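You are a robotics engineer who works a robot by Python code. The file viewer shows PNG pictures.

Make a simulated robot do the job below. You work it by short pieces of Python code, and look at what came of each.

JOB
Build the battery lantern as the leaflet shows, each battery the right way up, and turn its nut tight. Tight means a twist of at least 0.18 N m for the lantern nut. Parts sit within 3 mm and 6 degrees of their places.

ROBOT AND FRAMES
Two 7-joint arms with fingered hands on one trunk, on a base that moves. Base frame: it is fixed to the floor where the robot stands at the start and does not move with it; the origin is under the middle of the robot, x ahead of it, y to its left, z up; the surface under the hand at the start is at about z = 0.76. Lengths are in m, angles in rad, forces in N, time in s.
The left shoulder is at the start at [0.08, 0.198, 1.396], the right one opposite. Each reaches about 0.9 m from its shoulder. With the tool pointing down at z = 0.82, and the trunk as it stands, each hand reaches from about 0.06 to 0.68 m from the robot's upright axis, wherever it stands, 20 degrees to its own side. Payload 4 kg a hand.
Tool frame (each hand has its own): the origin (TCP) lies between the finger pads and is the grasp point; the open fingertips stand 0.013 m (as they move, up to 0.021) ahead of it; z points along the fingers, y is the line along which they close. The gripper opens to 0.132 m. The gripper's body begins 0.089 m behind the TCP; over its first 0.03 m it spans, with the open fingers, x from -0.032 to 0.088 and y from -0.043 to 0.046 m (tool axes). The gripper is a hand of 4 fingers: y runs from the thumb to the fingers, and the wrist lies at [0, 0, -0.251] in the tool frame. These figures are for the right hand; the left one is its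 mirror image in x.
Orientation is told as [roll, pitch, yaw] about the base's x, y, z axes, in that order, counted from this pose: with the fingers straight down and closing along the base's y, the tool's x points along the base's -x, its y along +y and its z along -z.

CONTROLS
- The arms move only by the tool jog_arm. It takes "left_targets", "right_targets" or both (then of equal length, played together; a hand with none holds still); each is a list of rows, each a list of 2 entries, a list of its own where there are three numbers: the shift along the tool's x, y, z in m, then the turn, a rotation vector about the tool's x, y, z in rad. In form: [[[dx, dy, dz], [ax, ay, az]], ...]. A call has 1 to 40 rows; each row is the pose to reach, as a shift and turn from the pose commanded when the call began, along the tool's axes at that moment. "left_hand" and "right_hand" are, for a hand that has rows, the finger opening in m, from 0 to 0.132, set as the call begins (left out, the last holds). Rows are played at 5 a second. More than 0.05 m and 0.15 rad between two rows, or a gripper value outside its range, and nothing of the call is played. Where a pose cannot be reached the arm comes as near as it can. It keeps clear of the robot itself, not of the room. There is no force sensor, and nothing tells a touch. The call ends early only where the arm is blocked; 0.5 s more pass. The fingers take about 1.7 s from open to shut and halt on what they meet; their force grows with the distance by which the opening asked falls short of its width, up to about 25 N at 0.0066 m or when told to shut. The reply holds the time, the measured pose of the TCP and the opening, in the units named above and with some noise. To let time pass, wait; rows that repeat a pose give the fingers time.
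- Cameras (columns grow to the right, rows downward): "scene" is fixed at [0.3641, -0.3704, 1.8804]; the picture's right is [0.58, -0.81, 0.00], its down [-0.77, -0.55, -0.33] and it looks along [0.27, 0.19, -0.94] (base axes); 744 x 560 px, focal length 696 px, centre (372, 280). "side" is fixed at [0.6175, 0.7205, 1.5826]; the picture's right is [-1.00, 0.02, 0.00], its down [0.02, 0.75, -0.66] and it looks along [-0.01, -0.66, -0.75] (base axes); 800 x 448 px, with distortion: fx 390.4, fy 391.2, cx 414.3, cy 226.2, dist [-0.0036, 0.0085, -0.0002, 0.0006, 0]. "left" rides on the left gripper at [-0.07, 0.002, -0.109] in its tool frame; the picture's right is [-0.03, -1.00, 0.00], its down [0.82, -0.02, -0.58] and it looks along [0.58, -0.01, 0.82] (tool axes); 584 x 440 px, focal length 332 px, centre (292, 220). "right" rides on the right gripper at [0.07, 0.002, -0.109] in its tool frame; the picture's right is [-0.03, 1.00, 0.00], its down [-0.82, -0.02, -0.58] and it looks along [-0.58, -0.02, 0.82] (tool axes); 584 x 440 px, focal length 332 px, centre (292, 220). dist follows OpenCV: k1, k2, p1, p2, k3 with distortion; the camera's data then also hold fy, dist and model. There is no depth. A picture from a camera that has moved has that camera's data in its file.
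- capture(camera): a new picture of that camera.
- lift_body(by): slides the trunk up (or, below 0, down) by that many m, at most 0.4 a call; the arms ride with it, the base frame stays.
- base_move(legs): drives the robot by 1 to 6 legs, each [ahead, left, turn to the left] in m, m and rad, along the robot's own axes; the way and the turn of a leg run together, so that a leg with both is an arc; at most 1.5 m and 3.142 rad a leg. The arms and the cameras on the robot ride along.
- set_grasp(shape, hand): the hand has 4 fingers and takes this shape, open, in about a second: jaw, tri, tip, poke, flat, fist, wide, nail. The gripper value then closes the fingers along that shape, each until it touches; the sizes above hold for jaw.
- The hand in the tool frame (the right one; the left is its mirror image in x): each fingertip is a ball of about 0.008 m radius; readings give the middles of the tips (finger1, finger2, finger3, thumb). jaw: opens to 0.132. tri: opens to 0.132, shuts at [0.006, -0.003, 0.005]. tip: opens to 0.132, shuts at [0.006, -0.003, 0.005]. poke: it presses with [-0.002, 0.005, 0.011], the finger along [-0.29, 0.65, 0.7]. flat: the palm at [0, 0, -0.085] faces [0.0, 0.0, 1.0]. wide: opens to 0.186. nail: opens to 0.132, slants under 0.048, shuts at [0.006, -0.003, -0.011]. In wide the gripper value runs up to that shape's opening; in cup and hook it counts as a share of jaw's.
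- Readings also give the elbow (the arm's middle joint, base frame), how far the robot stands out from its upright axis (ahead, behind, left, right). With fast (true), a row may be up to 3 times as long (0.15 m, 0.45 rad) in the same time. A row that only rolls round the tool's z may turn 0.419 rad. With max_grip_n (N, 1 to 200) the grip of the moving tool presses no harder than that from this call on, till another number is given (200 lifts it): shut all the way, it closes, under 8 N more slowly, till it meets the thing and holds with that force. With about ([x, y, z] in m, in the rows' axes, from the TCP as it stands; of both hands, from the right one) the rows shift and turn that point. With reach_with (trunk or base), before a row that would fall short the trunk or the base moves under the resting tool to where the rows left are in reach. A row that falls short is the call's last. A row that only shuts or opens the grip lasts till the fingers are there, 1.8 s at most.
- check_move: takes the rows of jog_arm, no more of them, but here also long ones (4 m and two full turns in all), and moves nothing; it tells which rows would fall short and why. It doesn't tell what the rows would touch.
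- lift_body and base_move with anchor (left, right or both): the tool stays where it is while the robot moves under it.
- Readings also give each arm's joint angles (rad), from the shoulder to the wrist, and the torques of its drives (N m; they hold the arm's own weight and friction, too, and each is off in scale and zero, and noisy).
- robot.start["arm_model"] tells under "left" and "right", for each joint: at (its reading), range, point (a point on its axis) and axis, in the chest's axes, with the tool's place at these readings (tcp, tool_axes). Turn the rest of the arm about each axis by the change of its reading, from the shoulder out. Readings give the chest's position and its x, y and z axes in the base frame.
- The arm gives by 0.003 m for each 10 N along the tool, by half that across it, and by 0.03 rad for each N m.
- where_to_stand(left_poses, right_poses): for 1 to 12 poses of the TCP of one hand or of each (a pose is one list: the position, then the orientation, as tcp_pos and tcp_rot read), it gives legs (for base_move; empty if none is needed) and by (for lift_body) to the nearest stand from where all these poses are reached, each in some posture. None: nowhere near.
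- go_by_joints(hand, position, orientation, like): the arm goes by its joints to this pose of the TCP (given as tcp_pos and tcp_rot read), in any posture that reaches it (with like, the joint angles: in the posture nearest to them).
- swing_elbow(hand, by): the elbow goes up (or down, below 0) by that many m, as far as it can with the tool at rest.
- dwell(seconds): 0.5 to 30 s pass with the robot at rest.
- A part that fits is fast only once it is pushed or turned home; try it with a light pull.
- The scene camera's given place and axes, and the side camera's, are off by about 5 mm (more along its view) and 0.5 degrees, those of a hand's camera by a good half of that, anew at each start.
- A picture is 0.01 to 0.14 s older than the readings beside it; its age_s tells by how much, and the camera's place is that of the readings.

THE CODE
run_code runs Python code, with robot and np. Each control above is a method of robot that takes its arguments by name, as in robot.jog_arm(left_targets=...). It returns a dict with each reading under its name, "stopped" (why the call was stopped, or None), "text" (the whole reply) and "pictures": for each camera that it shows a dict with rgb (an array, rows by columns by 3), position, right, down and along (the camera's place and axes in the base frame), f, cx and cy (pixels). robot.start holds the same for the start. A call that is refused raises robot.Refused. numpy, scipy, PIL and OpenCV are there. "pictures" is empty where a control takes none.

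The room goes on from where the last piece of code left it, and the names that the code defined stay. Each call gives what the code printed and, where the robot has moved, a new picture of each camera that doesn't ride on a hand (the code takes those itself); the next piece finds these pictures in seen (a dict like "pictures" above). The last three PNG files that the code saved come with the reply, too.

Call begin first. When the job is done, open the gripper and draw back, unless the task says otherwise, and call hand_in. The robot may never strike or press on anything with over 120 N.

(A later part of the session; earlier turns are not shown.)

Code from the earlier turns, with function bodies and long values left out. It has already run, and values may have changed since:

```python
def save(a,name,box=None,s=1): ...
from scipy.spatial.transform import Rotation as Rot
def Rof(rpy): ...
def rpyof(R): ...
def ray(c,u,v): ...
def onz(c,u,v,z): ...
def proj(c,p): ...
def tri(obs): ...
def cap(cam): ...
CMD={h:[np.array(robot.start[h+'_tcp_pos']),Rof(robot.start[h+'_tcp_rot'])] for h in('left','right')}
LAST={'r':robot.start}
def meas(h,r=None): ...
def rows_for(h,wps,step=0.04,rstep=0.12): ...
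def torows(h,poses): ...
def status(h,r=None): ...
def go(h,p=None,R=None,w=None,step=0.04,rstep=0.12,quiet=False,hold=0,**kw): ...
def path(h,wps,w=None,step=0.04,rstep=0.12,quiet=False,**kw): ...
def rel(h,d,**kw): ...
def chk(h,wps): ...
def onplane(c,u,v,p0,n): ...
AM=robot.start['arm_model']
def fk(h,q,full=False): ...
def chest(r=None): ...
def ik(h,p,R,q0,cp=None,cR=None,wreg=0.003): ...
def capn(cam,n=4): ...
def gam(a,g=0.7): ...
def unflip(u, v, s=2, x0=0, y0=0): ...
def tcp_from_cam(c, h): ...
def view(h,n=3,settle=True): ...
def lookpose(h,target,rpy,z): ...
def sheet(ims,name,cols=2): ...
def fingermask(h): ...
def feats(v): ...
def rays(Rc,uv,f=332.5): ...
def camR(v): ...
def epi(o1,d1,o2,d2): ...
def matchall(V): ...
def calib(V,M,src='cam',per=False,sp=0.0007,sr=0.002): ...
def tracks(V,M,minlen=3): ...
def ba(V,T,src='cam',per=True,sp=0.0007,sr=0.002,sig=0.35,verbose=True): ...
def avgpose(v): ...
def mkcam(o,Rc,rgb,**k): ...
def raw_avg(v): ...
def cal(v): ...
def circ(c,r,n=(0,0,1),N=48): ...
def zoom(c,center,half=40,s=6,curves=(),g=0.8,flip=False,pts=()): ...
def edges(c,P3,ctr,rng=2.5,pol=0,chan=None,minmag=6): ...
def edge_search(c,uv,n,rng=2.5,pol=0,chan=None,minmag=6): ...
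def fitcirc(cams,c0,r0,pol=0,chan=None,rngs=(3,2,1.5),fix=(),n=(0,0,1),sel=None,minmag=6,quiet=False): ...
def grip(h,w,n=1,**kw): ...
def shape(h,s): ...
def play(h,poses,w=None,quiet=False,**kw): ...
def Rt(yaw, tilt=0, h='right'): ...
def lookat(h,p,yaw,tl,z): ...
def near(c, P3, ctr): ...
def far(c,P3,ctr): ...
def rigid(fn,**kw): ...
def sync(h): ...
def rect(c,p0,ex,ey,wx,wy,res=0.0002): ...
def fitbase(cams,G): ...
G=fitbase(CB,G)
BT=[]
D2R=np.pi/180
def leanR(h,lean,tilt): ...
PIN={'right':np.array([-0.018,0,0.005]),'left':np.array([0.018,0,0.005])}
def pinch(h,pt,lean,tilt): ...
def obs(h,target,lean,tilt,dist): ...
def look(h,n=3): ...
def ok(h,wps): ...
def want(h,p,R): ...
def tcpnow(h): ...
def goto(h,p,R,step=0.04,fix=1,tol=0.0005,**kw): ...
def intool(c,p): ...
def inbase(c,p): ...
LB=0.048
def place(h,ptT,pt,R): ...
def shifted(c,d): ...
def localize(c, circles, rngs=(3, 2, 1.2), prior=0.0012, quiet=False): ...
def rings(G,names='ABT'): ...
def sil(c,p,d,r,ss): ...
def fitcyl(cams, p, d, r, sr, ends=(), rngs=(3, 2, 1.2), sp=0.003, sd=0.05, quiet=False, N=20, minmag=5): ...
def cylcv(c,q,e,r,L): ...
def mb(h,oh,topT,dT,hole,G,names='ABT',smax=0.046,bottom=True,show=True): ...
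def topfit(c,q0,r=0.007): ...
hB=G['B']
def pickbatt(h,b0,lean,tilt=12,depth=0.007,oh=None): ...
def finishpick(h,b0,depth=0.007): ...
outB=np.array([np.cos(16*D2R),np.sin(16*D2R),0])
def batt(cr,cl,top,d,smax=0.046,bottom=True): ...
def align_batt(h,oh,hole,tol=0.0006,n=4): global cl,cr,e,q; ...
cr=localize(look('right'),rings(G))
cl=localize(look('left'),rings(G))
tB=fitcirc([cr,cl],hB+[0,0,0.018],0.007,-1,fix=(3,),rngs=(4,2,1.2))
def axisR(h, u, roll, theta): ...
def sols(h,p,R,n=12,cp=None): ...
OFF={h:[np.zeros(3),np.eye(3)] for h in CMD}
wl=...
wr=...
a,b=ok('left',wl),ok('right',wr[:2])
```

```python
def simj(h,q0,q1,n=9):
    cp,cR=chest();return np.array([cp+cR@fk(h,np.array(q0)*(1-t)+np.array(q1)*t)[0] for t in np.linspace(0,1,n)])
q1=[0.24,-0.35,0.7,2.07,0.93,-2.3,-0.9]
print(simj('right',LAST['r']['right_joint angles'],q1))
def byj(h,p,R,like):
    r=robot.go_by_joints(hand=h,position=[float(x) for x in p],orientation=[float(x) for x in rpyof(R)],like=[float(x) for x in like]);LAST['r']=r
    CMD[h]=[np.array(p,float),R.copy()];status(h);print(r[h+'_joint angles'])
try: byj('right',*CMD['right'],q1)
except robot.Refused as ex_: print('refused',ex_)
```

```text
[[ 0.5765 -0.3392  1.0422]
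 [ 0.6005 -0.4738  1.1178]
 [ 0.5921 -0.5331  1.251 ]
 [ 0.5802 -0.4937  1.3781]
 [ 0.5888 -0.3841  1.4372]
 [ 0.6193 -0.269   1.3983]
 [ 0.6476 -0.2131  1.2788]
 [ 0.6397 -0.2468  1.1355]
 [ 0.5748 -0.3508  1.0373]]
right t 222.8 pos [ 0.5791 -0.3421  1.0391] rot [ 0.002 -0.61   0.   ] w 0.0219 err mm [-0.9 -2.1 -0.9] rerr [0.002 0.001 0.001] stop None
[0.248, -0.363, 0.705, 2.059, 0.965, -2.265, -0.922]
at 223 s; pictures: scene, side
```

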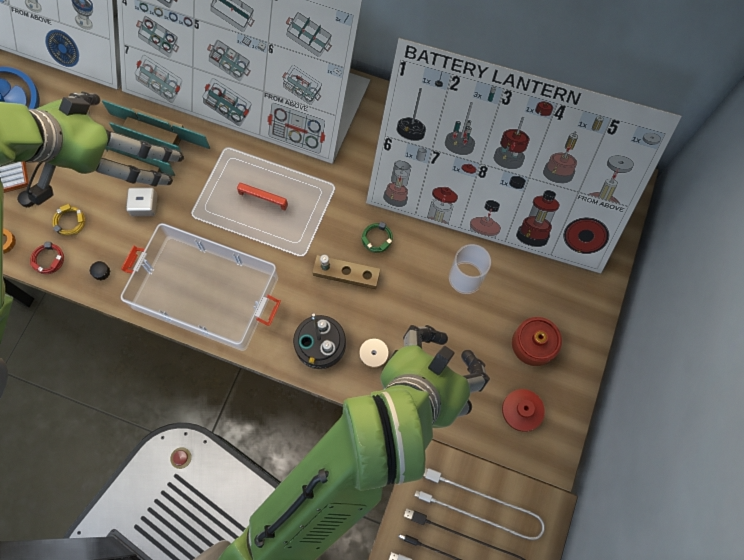

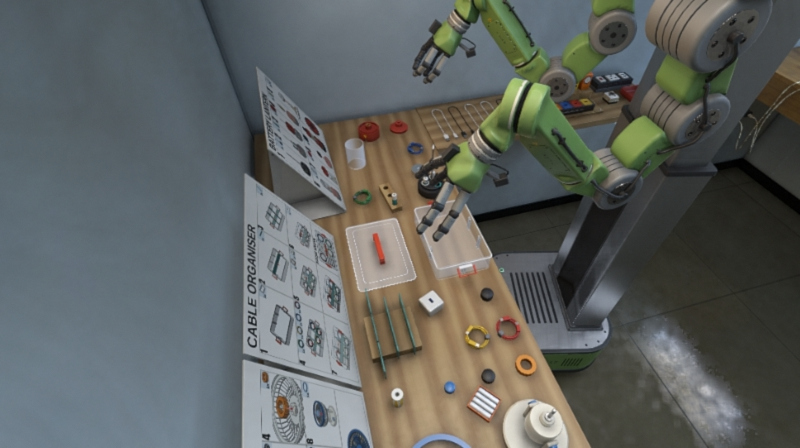

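```python
byj('left',*CMD['left'],q1)
Rx=lambda a:Rot.from_rotvec([a*D2R,0,0]).as_matrix()
Rz=lambda a:Rot.from_rotvec([0,0,a*D2R]).as_matrix()
HO=np.array([0.66,-0.06,0.98])   # middle of the battery
pk=pinch('right',np.r_[BT[0][:2],0.8035],180,0)
Rhr=Rx(90)@pk[1];phr=HO-[0,0.016,0]-Rhr@PIN['right']
Rhl=Rx(-90)@leanR('left',180,12);phl=HO+[0,0.017,0]-Rhl@PIN['left']
wr=[([0.67,-0.24,0.97],leanR('right',180,10)),([0.655,-0.09,0.95],pk[1]),(pk[0]+[0,0,0.05],pk[1]),pk,(pk[0]+[0,0,0.13],pk[1]),(phr,Rx(45)@pk[1]),(phr,Rhr)]
print(ok('right',wr))
hT=G['T'];RT=leanR('left',139,12)
wl=[(phl+[0,0.12,0.02],Rx(-45)@leanR('left',180,12)),(phl+[0,0.08,0],Rhl),(phl,Rhl),(phl+[0,0.08,0],Rhl),([0.58,0.03,0.94],Rx(-45)@leanR('left',180,12)),([0.52,0.0,0.89],leanR('left',180,12)),pinch('left',hT+[-0.04,0.035,0.07],139,12),pinch('left',hT+[0,0,0.06],139,12),pinch('left',hT+[0,0,0.012],139,12)]
for k in range(1,len(wl)+1): print(k,ok('left',wl[:k]))
```

```text
left t 228.3 pos [0.5817 0.1807 1.0396] rot [-0.004  0.614  3.136] w 0.1319 err mm [ 1.7  0.7 -0.4] rerr [ 0.003 -0.003 -0.003] stop None
[0.236, -0.363, 0.693, 2.066, 0.942, -2.246, -0.934]
True
1 True
2 True
3 True
4 True
5 True
6 True
7 True
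8 True
9 True
at 228 s; pictures: scene, side
```

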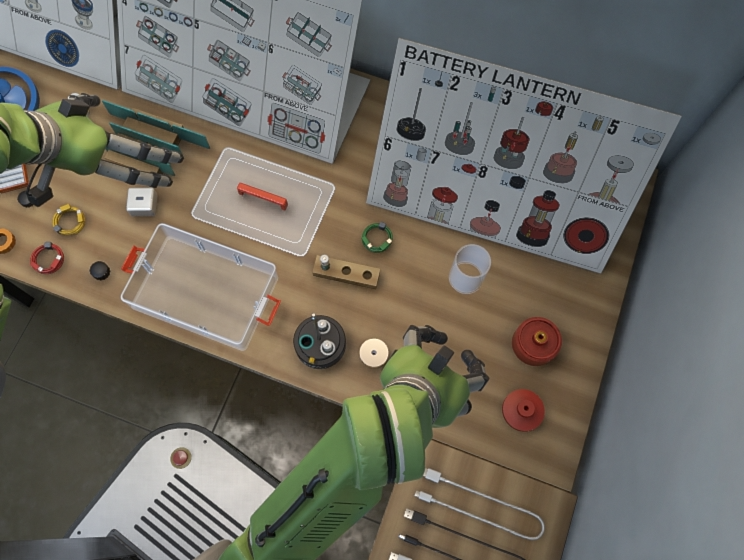

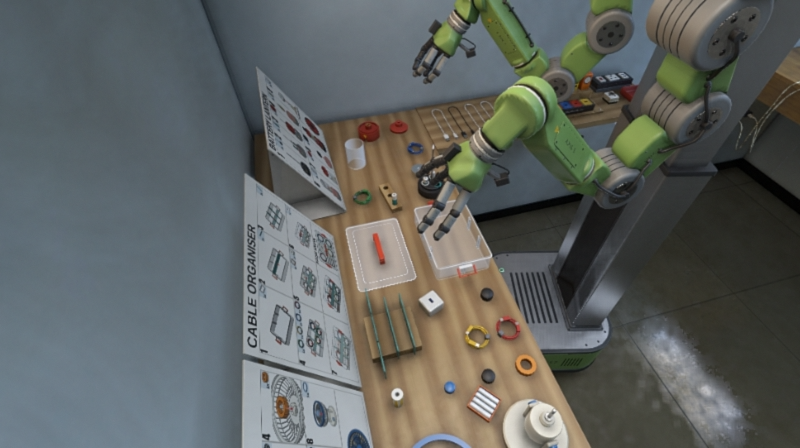

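```python
def handpts(h,w=0.03):
    sx=1 if h=='right' else -1;o=[]
    y=w/2+0.008
    for a in(-0.018,0.018):
        for s in(-1,1):
            pl=np.array([[a,s*y,0.005,0.008],[a,s*(y+0.013*(1-w/0.16)),-0.010,0.010],[a,s*max(0.045,y*0.6+0.03),-0.035,0.012],[a,s*0.035,-0.085,0.013]])
            for i in range(3):
                for t in np.linspace(0,1,5): o.append(pl[i]*(1-t)+pl[i+1]*t)
    def box(x,y,z):
        for a in np.linspace(*x,max(2,int((x[1]-x[0])/0.006))):
            for b in np.linspace(*y,max(2,int((y[1]-y[0])/0.006))):
                for c in np.linspace(*z,4): o.append([a,b,c,0])
    box((-.035,.035),(-.046,.046),(-.138,-.085));box((.035,.09),(-.02,.02),(-.17,-.09));box((-.068,-.035),(-.012,.012),(-.165,-.115))
    for z in np.linspace(-.17,-.28,5): o.append([0,0,z,0.05])
    o=np.array(o,float);o[:,0]*=sx;return o
def clear(h,wps,w=0.03,z0=0.80,z1=0.931,r=0.003,c=None):
    c=G['c'] if c is None else c;hp=handpts(h,w);out_=[]
    keep=CMD[h];
    for wp in wps:
        m=1
        for p,R in rows_for(h,[wp],0.01,0.05):
            Pq=p+hp[:,:3]@R.T;dz=Pq[:,2]-np.clip(Pq[:,2],z0,z1);dr=np.maximum(np.linalg.norm(Pq[:,:2]-c[:2],axis=1)-r,0)
            m=min(m,(np.hypot(dr,dz)-hp[:,3]).min())
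        CMD[h]=[p,R];out_.append(round(m*1000))
    CMD[h]=keep;return out_
print(clear('right',wr),clear('left',wl))
path('right',wr[:3],w=0.03)
goto('right',pk[0]+[0,0,0.02],pk[1],step=0.012,fix=1)
c=look('right');b=fitcirc([c],BT[0][:3],0.007,-1,fix=(2,3),rngs=(4,2,1.5));print('seen-model',(b[:3]-BT[0][:3])*1000)
goto('right',*pk,step=0.007,fix=1)
topT,dT=finishpick('right',BT[0],0.008);print(topT,dT)
```

```text
[110, 79, 51, 48, 48, 70, 34] [221, 184, 115, 123, 148, 92, 65, 20, 5]
right t 231.9 pos [ 0.6436 -0.0776  0.8597] rot [ 0.     0.002 -0.002] w 0.0298 err mm [-0.3  1.   1.2] rerr [ 0.     0.002 -0.002] stop None
right err mm [-0.   1.1  0.6] mrad [ 0.2 -1.5  2.1]
right err mm [ 0.1 -0.5  0.2] mrad [-0.6 -2.1  1.9]
circle [662.34 -78.83 811.44   7.  ] n 36 med 0.23
seen-model [ 0.4518 -0.2357  0.    ]
right err mm [-0.1 -0.5  0.2] mrad [-0.  -2.   1.5]
right err mm [-0.1 -0.5  0.2] mrad [ 0.  -2.   1.5]
grasp point in tool [-0.019  -0.0008  0.0048] [289.1761 246.5078]
grasp point in tool [-0.0174 -0.      0.0042] [290.8511 244.6444]
right w 0.0178 [[0.0183, 0.0175, 0.005], [-0.0185, 0.0171, 0.0048], [-0.0188, -0.016, 0.0049], [0.0177, -0.0171, 0.0052]]
right w 0.007 [[0.0179, 0.0135, 0.0048], [-0.0182, 0.0139, 0.0061], [-0.0178, -0.0138, 0.0061], [0.0174, -0.0123, 0.0046]]
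circle [661.43 -79.96 811.44   7.  ] n 45 med 0.18
right t 244.9 pos [ 0.6449 -0.0796  0.879 ] rot [ 0.     0.    -0.002] w 0.0084 err mm [ 0.4 -0.9 -0.1] rerr [-0.     0.002 -0.004] stop None
[-0.0174 -0.0004 -0.0037] [-0.0015 -0.0001  1.    ]
at 246 s; pictures: scene, side, a.png
```

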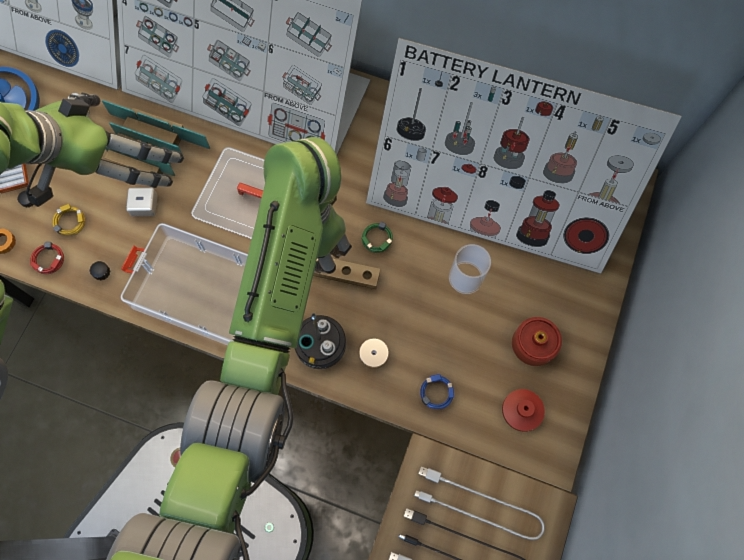

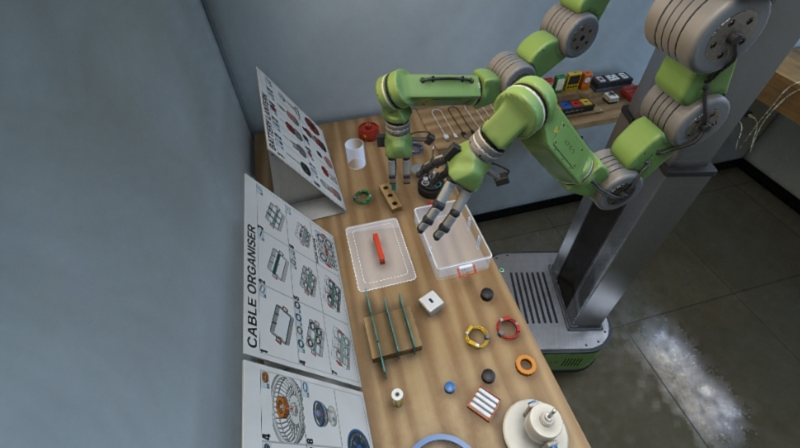

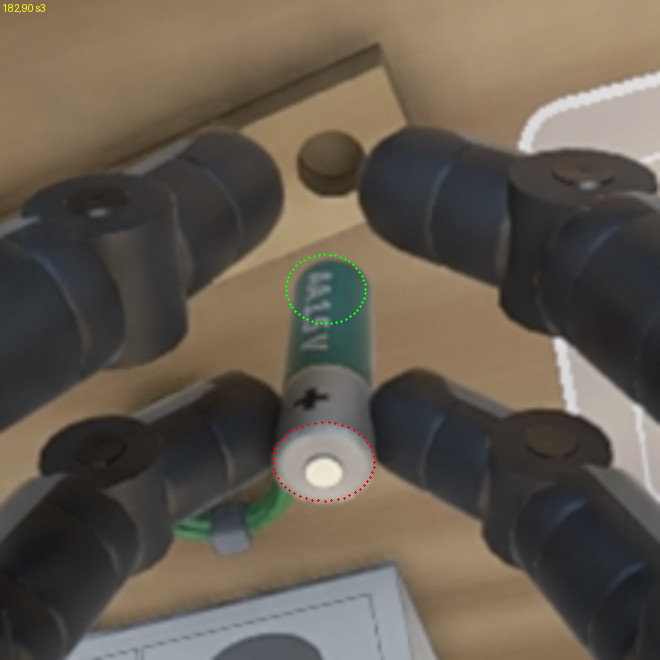

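```python
phr=HO-Rhr@(topT+dT*0.024)
path('right',[(CMD['right'][0]+[0,0,0.06],None),(phr,Rx(45)@pk[1]),(phr,Rhr)],step=0.03,rstep=0.08)
print(LAST['r']['right_elbow'],LAST['r']['right_joint angles'],LAST['r']['right_fingertips'])
ws=[(phl+[0,0.14,0.02],Rx(-45)@leanR('left',180,12)),(phl+[0,0.10,0],Rhl),(phl+[0,0.05,0],Rhl)]
r=ok('left',ws+[(phl,Rhl)]);print(r)
if r is True:
    path('left',ws,w=0.034,step=0.03)
    cr=look('right');cl=look('left')
    top=inbase(cr,topT);d=cr['tcp'][1]@dT
    sheet([zoom(c,(292,200),110,3,cylcv(c,top,d,.007,LB)) for c in(cr,cl)],'a.png')
```

```text
right t 250.6 pos [ 0.6416 -0.0814  0.9817] rot [ 1.568 -0.001 -0.001] w 0.0081 err mm [-1.  -1.1  1.3] rerr [-0.003 -0.001 -0.001] stop None
[0.3482, -0.2954, 1.0722] [0.12, 0.25, 0.384, 0.763, 2.253, -2.077, -1.047] [[0.0179, 0.0135, 0.0048], [-0.0179, 0.013, 0.0056], [-0.0177, -0.0134, 0.0046], [0.0174, -0.0123, 0.0046]]
True
left t 255.0 pos [0.6405 0.0082 0.9787] rot [ 1.567 -0.001 -2.929] w 0.0341 err mm [-0.9  0.1 -1.3] rerr [0.004 0.002 0.003] stop None
at 256 s; pictures: scene, side, a.png
```

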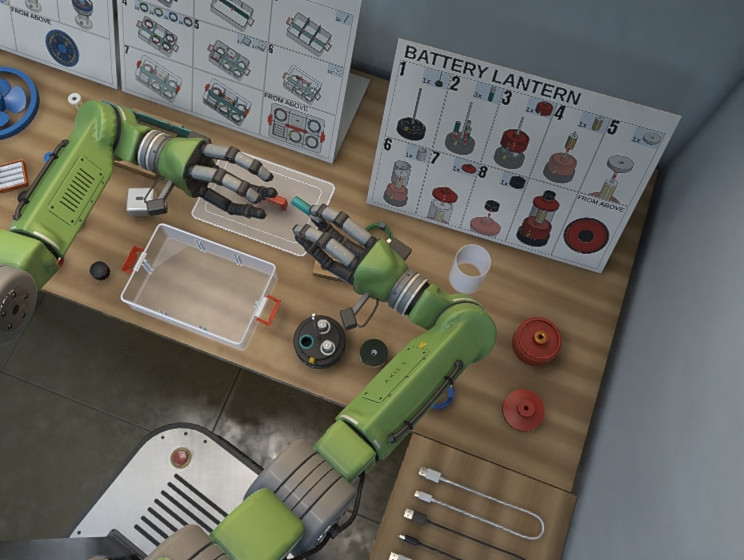

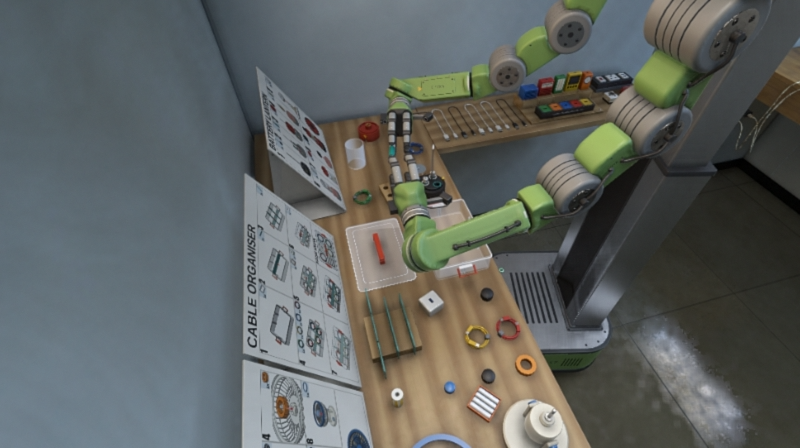

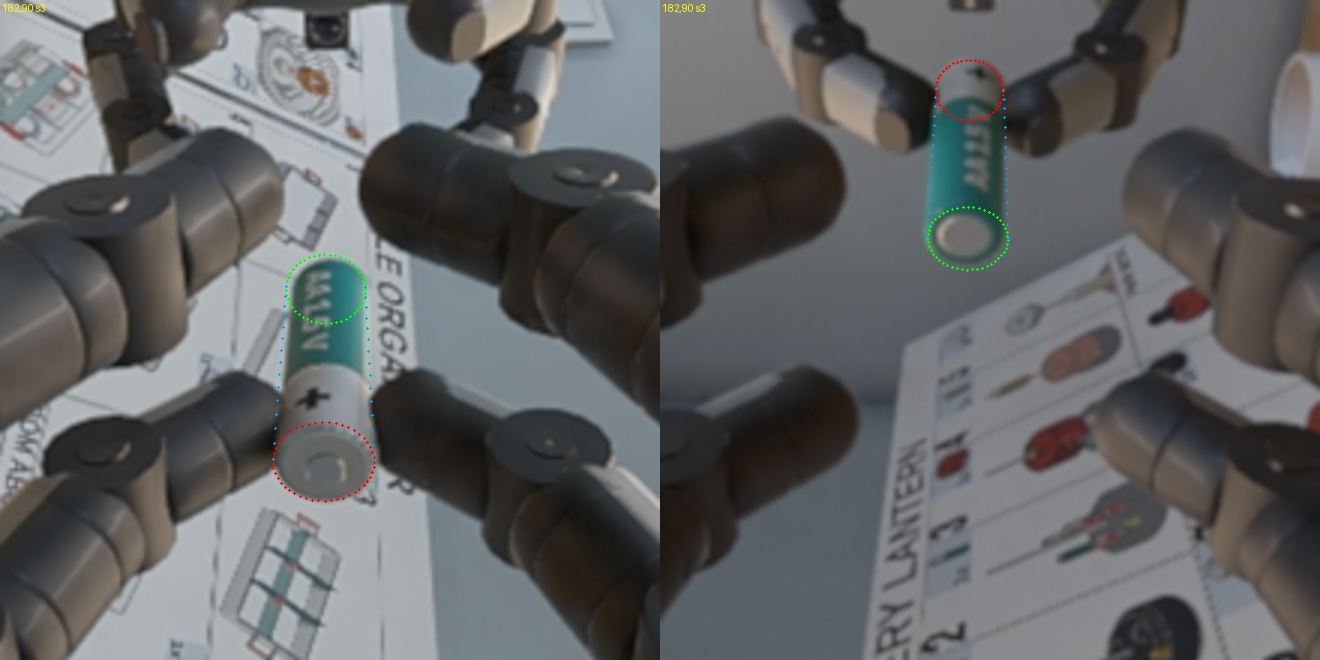

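```python
def fitho(cr,cl):
    top=inbase(cr,topT);d=cr['tcp'][1]@dT
    return fitcyl([cr,cl],top,d,0.007,[(0.018,0.03),(0.02,0.046)],[(0,0,0.007,'all',0),(1,LB,0.0068,'far',0)])
q,e=fitho(cr,cl)
def alignR(R,v,w):
    v=v/np.linalg.norm(v);w=w/np.linalg.norm(w);ax=np.cross(v,w);return Rot.from_rotvec(ax/max(np.linalg.norm(ax),1e-9)*np.arcsin(np.linalg.norm(ax))).as_matrix()@R
d2=np.array([-np.sin(12*D2R),0,np.cos(12*D2R)])
Rg=alignR(Rhl,Rhl@d2,-e);gp=q+e*(LB-0.0075);pg=gp-Rg@PIN['left']
goto('left',pg+e*0.02,Rg,step=0.01,fix=1)
goto('left',pg,Rg,step=0.005,fix=1)
cr=look('right');cl=look('left');q,e=fitho(cr,cl)
print('grasp pt in left tool',intool(cl,q+e*(LB-0.0075)),cl['tcp'][1].T@-e)
sheet([zoom(c,(292,200),110,3,cylcv(c,q,e,.007,LB)) for c in(cr,cl)],'a.png')
```

```text
cyl [659.04 -85.39 980.92] [0.02  1.    0.001] n 102 med 0.19
left err mm [ 0.  -0.   1.5] mrad [-2.9 -4.1 -6.4]
left err mm [ 0.  -0.8  0.2] mrad [2.8 1.4 4.9]
left err mm [0.4 0.6 0.1] mrad [2.9 1.2 4.2]
left err mm [0.4 0.5 0.1] mrad [3.  1.3 4.2]
cyl [659.49 -85.14 981.22] [-0.01   1.    -0.025] n 110 med 0.22
grasp pt in left tool [ 0.0178 -0.0006  0.0041] [-0.1746  0.0221  0.9844]
at 263 s; pictures: scene, side, a.png
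```

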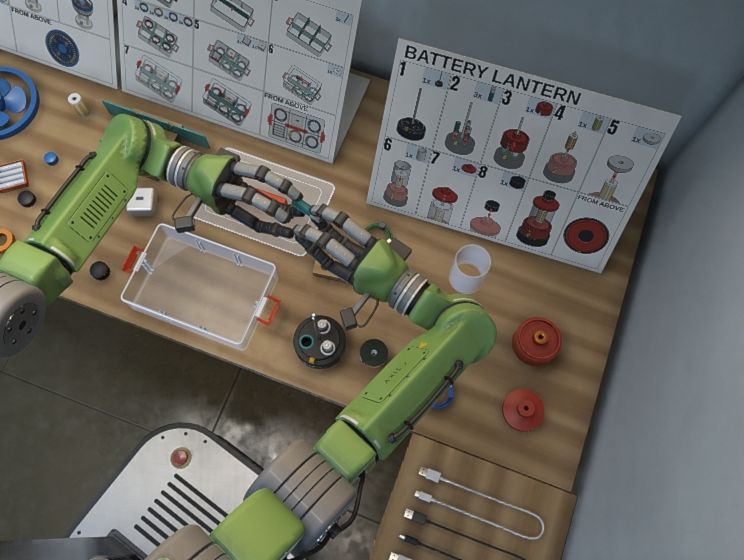

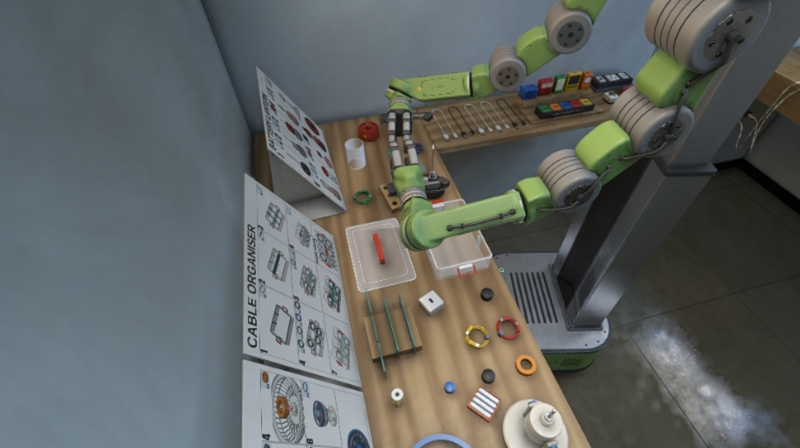

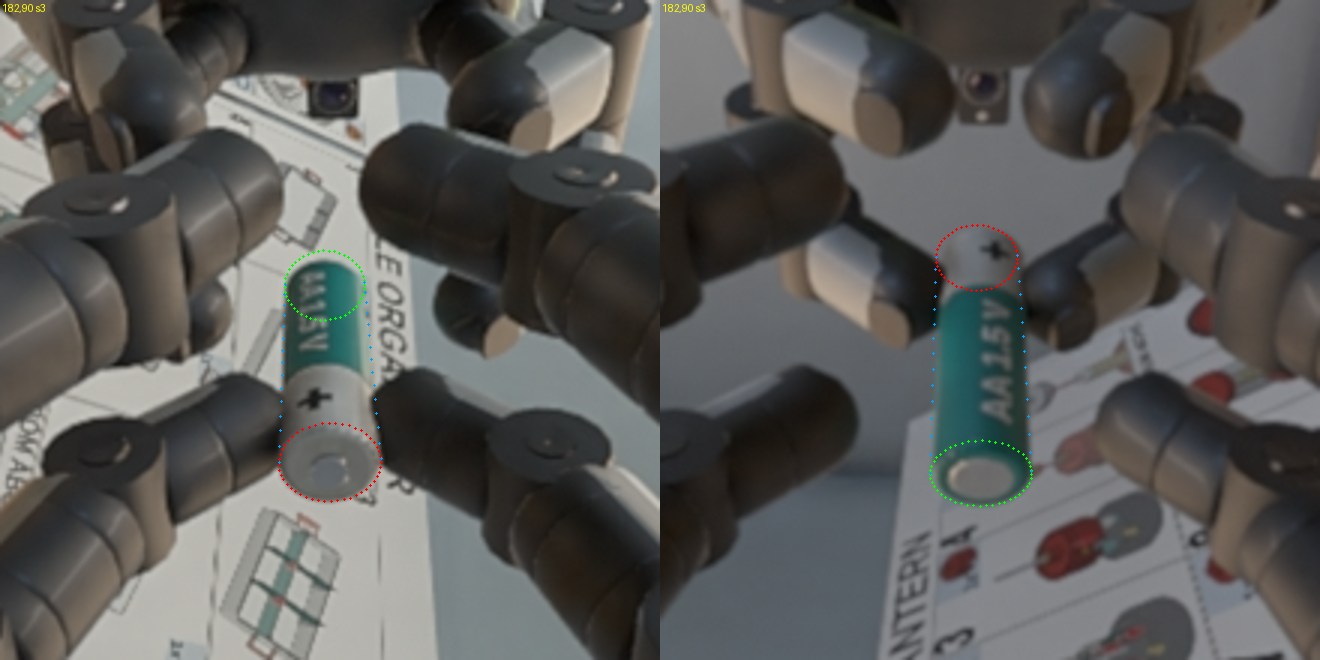

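```python
grip('left',0.018,2,max_grip_n=15);grip('left',0.009,3)
cr=look('right');cl=look('left');q,e=fitho(cr,cl)
print('grasp pt in left tool',intool(cl,q+e*(LB-0.0075)),cl['tcp'][1].T@-e)
sheet([zoom(c,(292,200),110,3,cylcv(c,q,e,.007,LB)) for c in(cr,cl)],'a.png')
```

```text
left w 0.0172 [[-0.0181, 0.0169, 0.0053], [0.0175, 0.0168, 0.0045], [0.018, -0.0187, 0.0054], [-0.0178, -0.0167, 0.006]]
left w 0.0087 [[-0.0174, 0.0124, 0.0054], [0.0183, 0.0131, 0.0053], [0.0181, -0.0131, 0.0062], [-0.0181, -0.0136, 0.005]]
cyl [660.08 -84.7  980.74] [-0.027  1.    -0.017] n 66 med 0.32
grasp pt in left tool [ 0.0175 -0.0009  0.0038] [-0.1586  0.0147  0.9872]
at 267 s; pictures: scene, side, a.png
```

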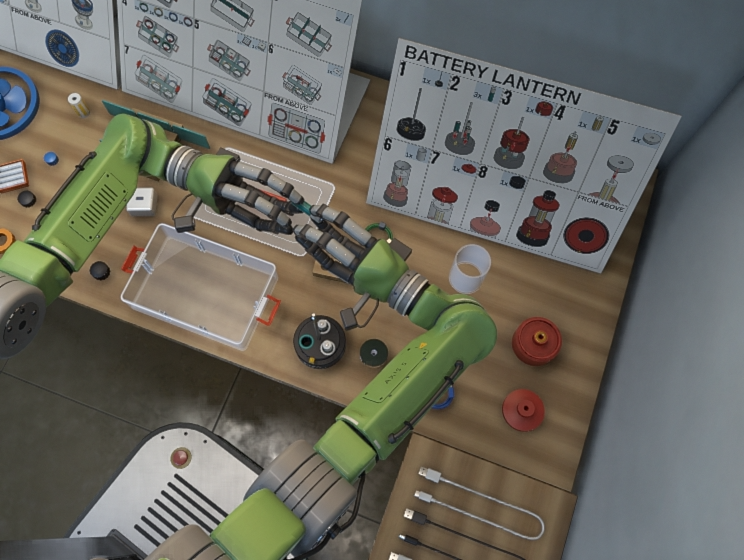

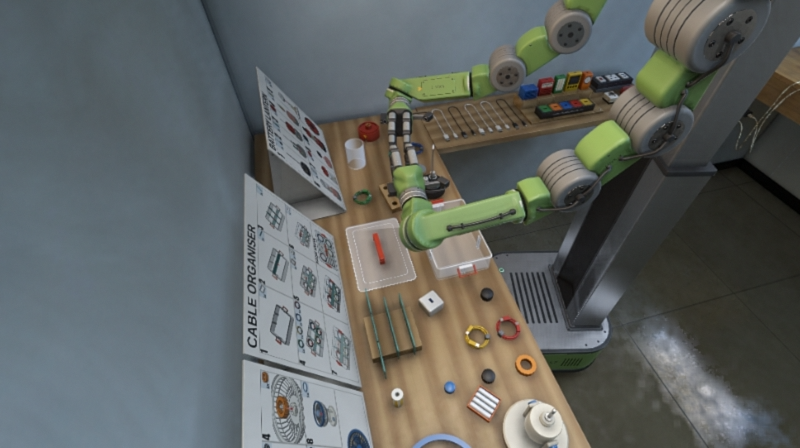

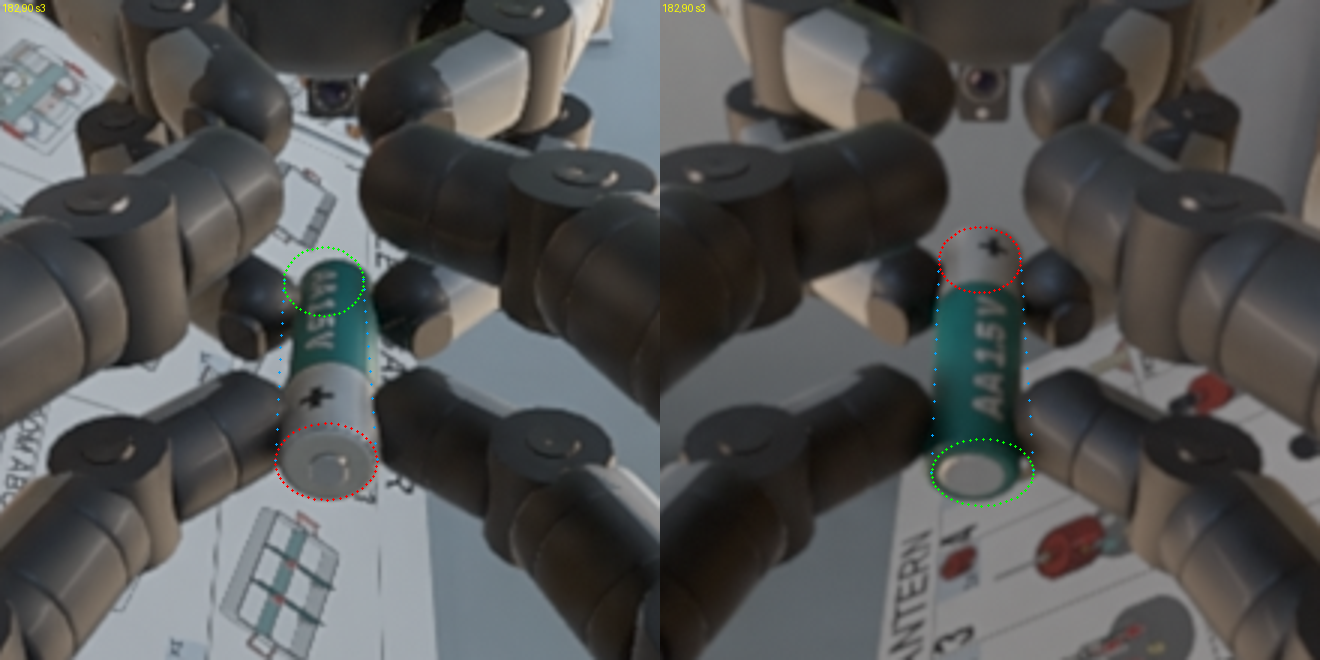

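```python
grip('left',0.005,2)
grip('right',0.034,3)
cl=look('left',1);cr=look('right',1)
rel('right',[0,-0.04,0],step=0.01)
cr=look('right');cl=look('left')
topT=np.array([0.019,0,-0.003]);dT=d2.copy()
top=inbase(cl,topT);d=cl['tcp'][1]@dT
q,e=fitcyl([cl,cr],top,d,0.007,[(0.016,0.046),(0.018,0.046)],[(0,0,0.0068,'far',0),(1,LB,0.007,'all',0)],rngs=(4,3,2,1.2))
print(intool(cl,q),cl['tcp'][1].T@e,LAST['r']['left_fingertips'])
sheet([zoom(c,(292,200),110,3,cylcv(c,q,e,.007,LB)) for c in(cr,cl)],'a.png')
```

```text
left w 0.0073 [[-0.0181, 0.0051, 0.0021], [0.0184, 0.0126, 0.0048], [0.0186, -0.0119, 0.0049], [-0.0179, -0.0061, 0.0038]]
right w 0.0326 [[0.0171, 0.025, 0.0062], [-0.018, 0.0249, 0.006], [-0.0168, -0.0241, 0.0053], [0.0178, -0.025, 0.0065]]
right t 272.1 pos [ 0.6424 -0.1216  0.9811] rot [ 1.568 -0.001 -0.004] w 0.0326 err mm [-0.2 -1.3  0.7] rerr [-0.003 -0.001 -0.004] stop None
cyl [672.97 -46.69 981.  ] [-0.357 -0.934 -0.024] n 81 med 0.29
[ 0.0308 -0.      0.0083] [-0.5233 -0.0254  0.8518] [[-0.0177, 0.0108, 0.0044], [0.0177, 0.0124, 0.0056], [0.0181, -0.0121, 0.0059], [-0.0183, -0.0098, 0.0051]]
at 273 s; pictures: scene, side, a.png
```

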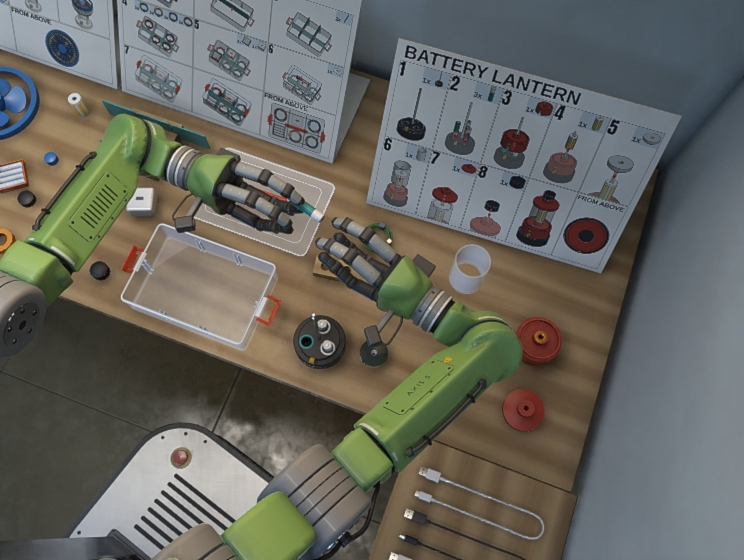

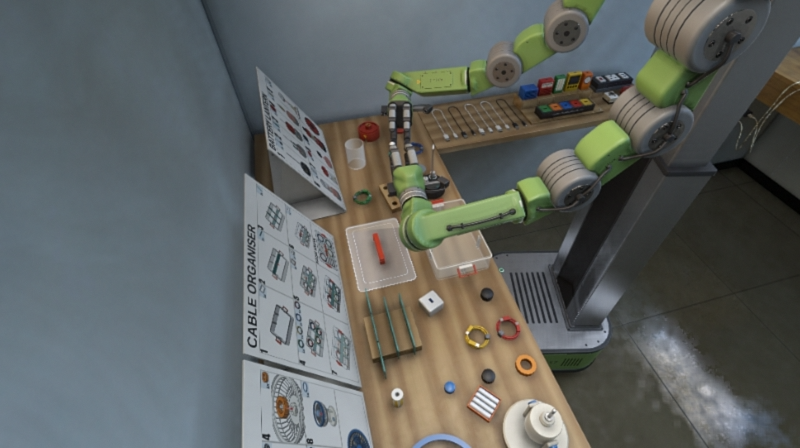

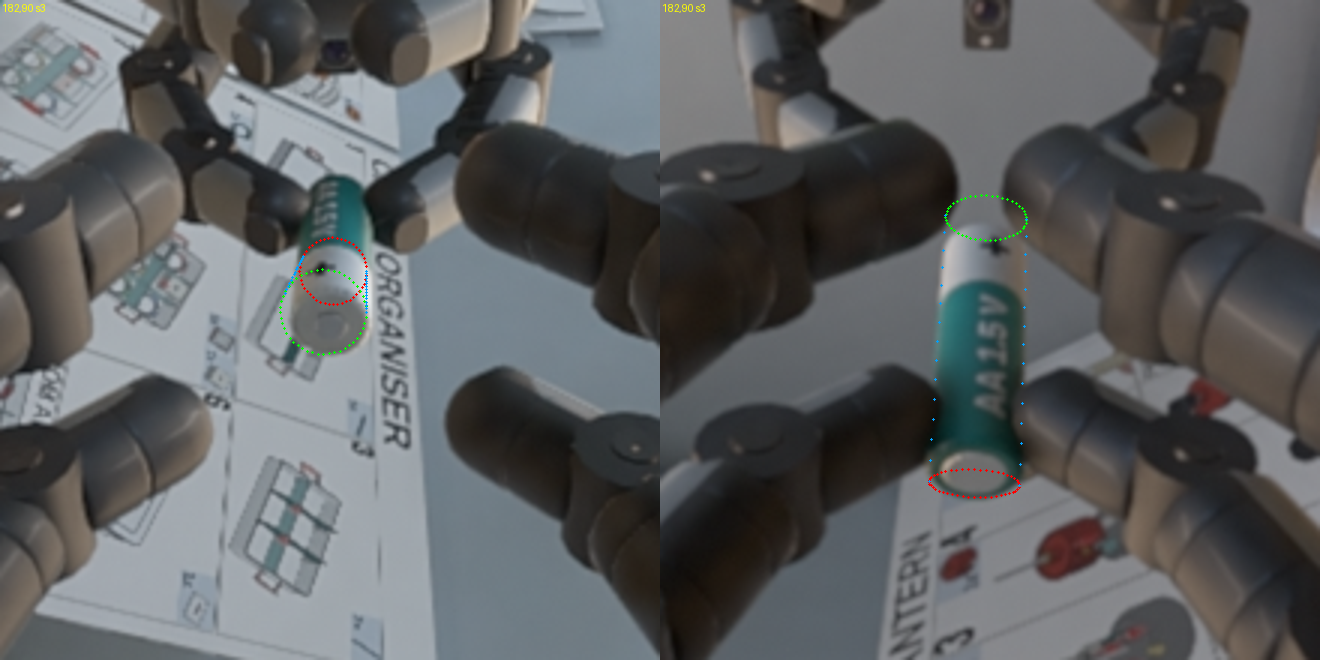

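```python
OFF['right']=[np.zeros(3),np.eye(3)]
orr=obs('right',[0.54,-0.14,0.805],238,20,0.29)
wr=[([0.64,-0.25,1.0],Rx(70)@pk[1]),([0.60,-0.30,0.96],leanR('right',225,25)),([0.50,-0.28,0.90],orr[1]),orr]
r=ok('right',wr);print(r,clear('right',wr,0.132))
if r is True:
    path('right',wr,w=0.132)
    R12=leanR('left',180,12)
    wl=[([0.62,0.0,0.96],Rx(-60)@R12),([0.56,0.0,0.92],Rx(-25)@R12),([0.52,-0.02,0.89],R12),pinch('left',hT+[-0.04,0.035,0.07],139,12)]
    print(ok('left',wl),clear('left',wl,0.01))
    path('left',wl,step=0.03,rstep=0.08)
    cr=look('right');cl=look('left')
    top=inbase(cl,topT);d=cl['tcp'][1]@dT
    sheet([zoom(cl,(292,200),110,3,cylcv(cl,top,d,.007,LB)),zoom(cr,top+d*0.03,55,6,cylcv(cr,top,d,.007,LB))],'a.png')
```

```text
True [59, 80, 75, 117]
right t 277.9 pos [ 0.4672 -0.2547  0.8923] rot [ 0.002 -0.348  1.009] w 0.1314 err mm [ 0.9 -1.2  0.1] rerr [ 0.     0.002 -0.003] stop None
True [119, 113, 72, 60]
left t 284.5 pos [ 0.4818 -0.09    0.8692] rot [0.001 0.21  2.427] w 0.0056 err mm [-0.6 -1.   0.9] rerr [-0.001  0.     0.001] stop None
at 286 s; pictures: scene, side, a.png
```

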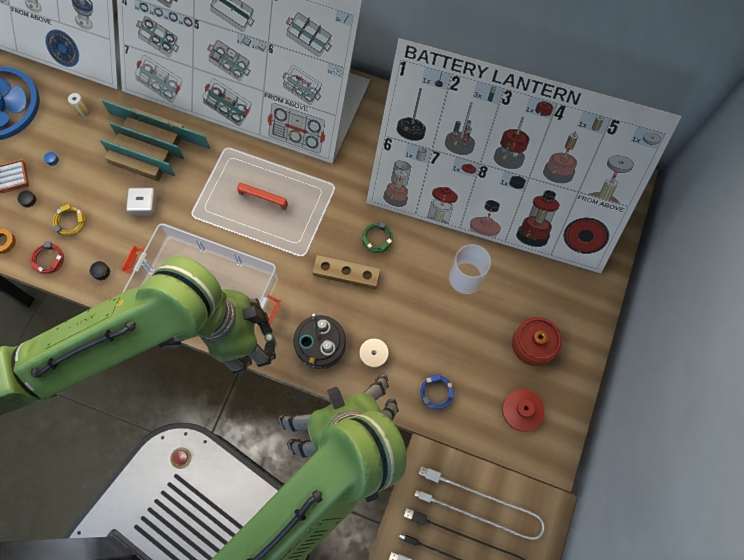

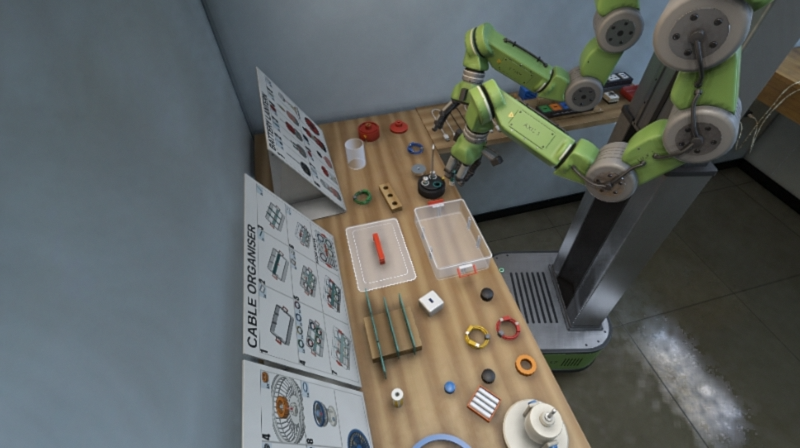

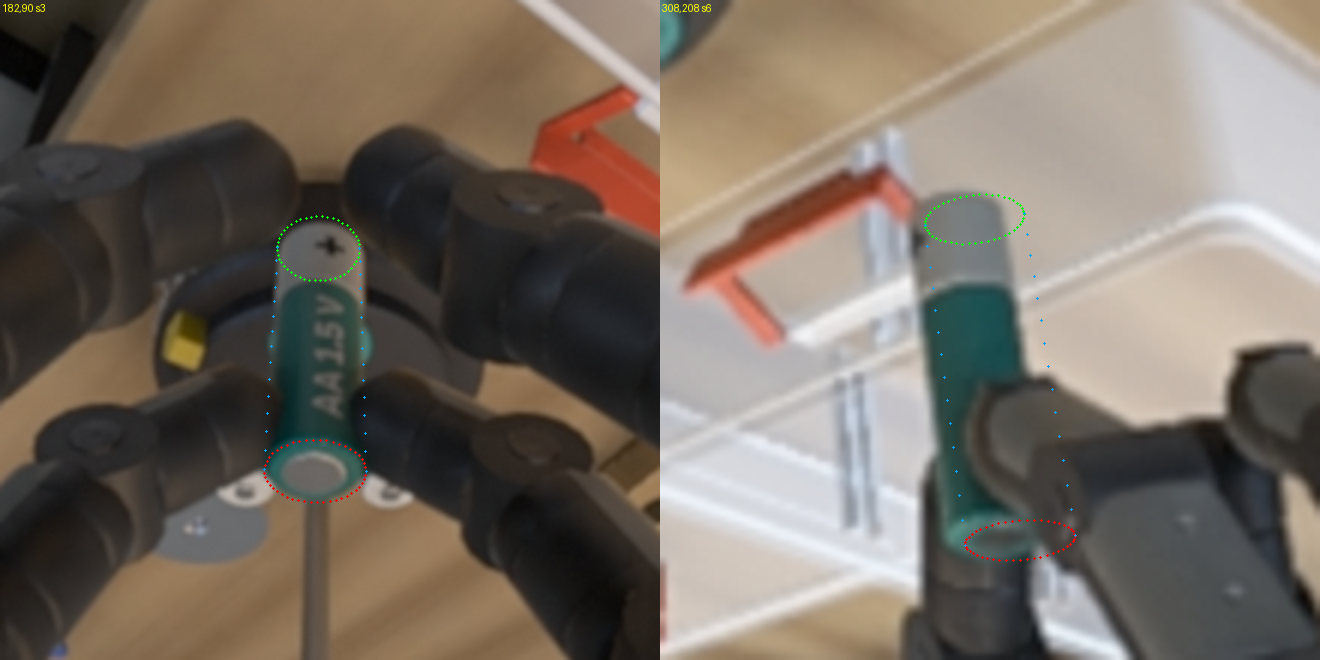

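```python
def batt(a,b,top,d,smax=0.046,bottom=True,rngs=(3,2,1.2)):
    ends=[(0,0,0.0068,'far',0),(1,0,0.0068,'far',0)]+([(0,LB,0.007,'near',0),(1,LB,0.007,'near',0)] if bottom else [])
    return fitcyl([a,b],top,d,0.007,[(0.018,smax),(0.022,smax)],ends,rngs=rngs,sp=0.0015,sd=0.03)
cr2=localize(cr,rings(G));cl2=cl
q,e=batt(cl2,cr2,inbase(cl2,topT+[0.002,0,0.001]),d,rngs=(3,3,2,1.2))
print(intool(cl2,q),cl2['tcp'][1].T@e)
sheet([zoom(cl2,(292,200),110,3,cylcv(cl2,q,e,.007,LB)),zoom(cr2,q+e*0.03,55,6,cylcv(cr2,q,e,.007,LB))],'a.png')
```

```text
loc right [ 0.22  0.28 -1.39] n 217 med 0.17
cyl [ 497.81 -103.37  873.65] [ 0.007  0.003 -1.   ] n 117 med 0.23
[ 0.021  -0.0004 -0.0007] [-0.2032 -0.007   0.9791]
at 286 s; pictures: a.png
```

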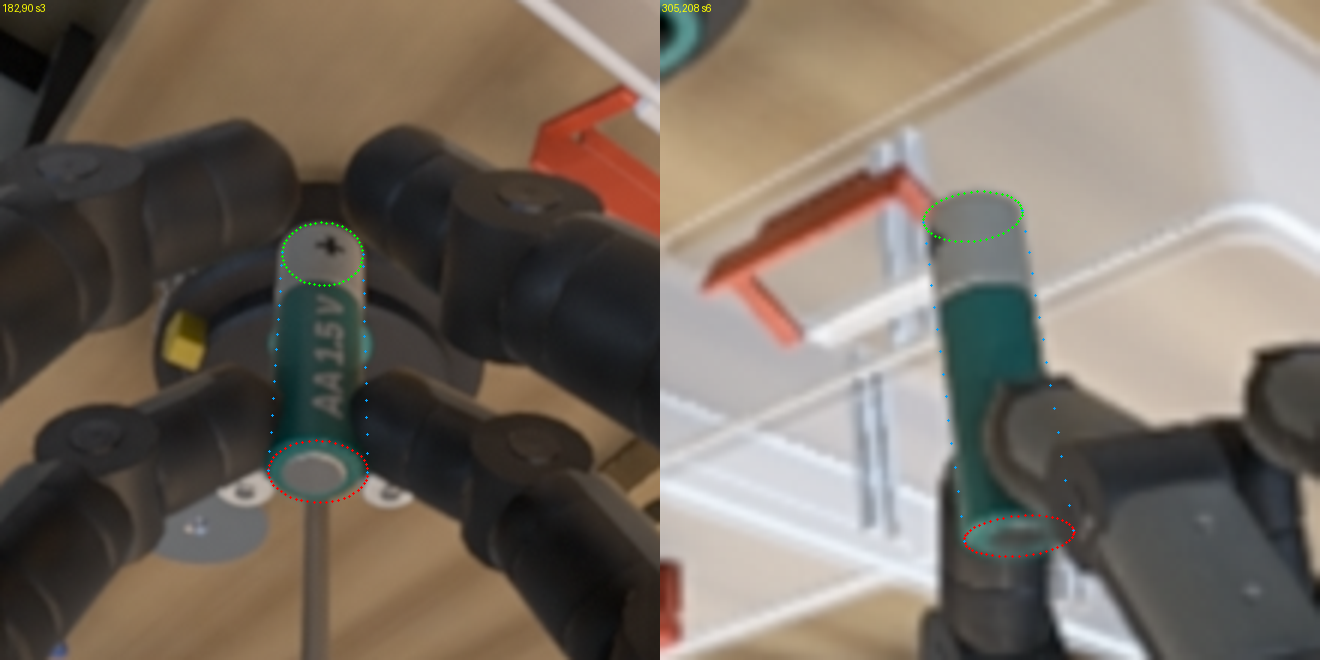

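```python
topT=np.array([0.021,-0.0001,-0.0007]);dT=np.array([-0.2032,-0.003,0.9791]);botT=topT+dT*LB
OFF['left']=[np.zeros(3),np.eye(3)]
go('left',*place('left',botT,hT+[0,0,0.022],RT),step=0.012)
goto('left',*place('left',botT,hT+[0,0,0.006],RT),step=0.007,fix=0)
q,e,cr,cl=mb('left','right',topT,dT,hT,G)
print(align_batt('left','right',hT))
```

```text
left t 287.8 pos [ 0.5205 -0.1237  0.8608] rot [0.    0.208 2.427] w 0.0056 err mm [-0.2 -0.8 -1.3] rerr [0.001 0.001 0.001] stop None
left err mm [0.5 0.9 0.2] mrad [-0.8 -0.9  0.6]
loc left [-0.09  0.03  0.32] n 127 med 0.18
loc right [ 0.    0.13 -1.06] n 188 med 0.18
cyl [ 535.01 -137.23  851.15] [ 0.015  0.003 -1.   ] n 119 med 0.2
axis at mouth-hole [-0.6  -0.84  0.  ] top-hole [-1.43 -1.01 53.96] top in tool [20.7  0.4 -0.6] torq [-0.3, 6.41, 9.37, 5.77, 0.01, 0.15, -0.04]
loc left [ 0.25 -0.69  0.26] n 133 med 0.17
loc right [-0.01  0.08 -1.06] n 190 med 0.19
cyl [ 536.39 -136.28  851.45] [ 0.013  0.004 -1.   ] n 122 med 0.3
axis at mouth-hole [0.66 0.13 0.  ] top-hole [-0.06 -0.06 54.25] top in tool [20.7  0.2 -0.5] torq [-0.21, 6.46, 9.31, 5.75, 0.01, 0.17, -0.02]
True
at 292 s; pictures: scene, side, a.png
```

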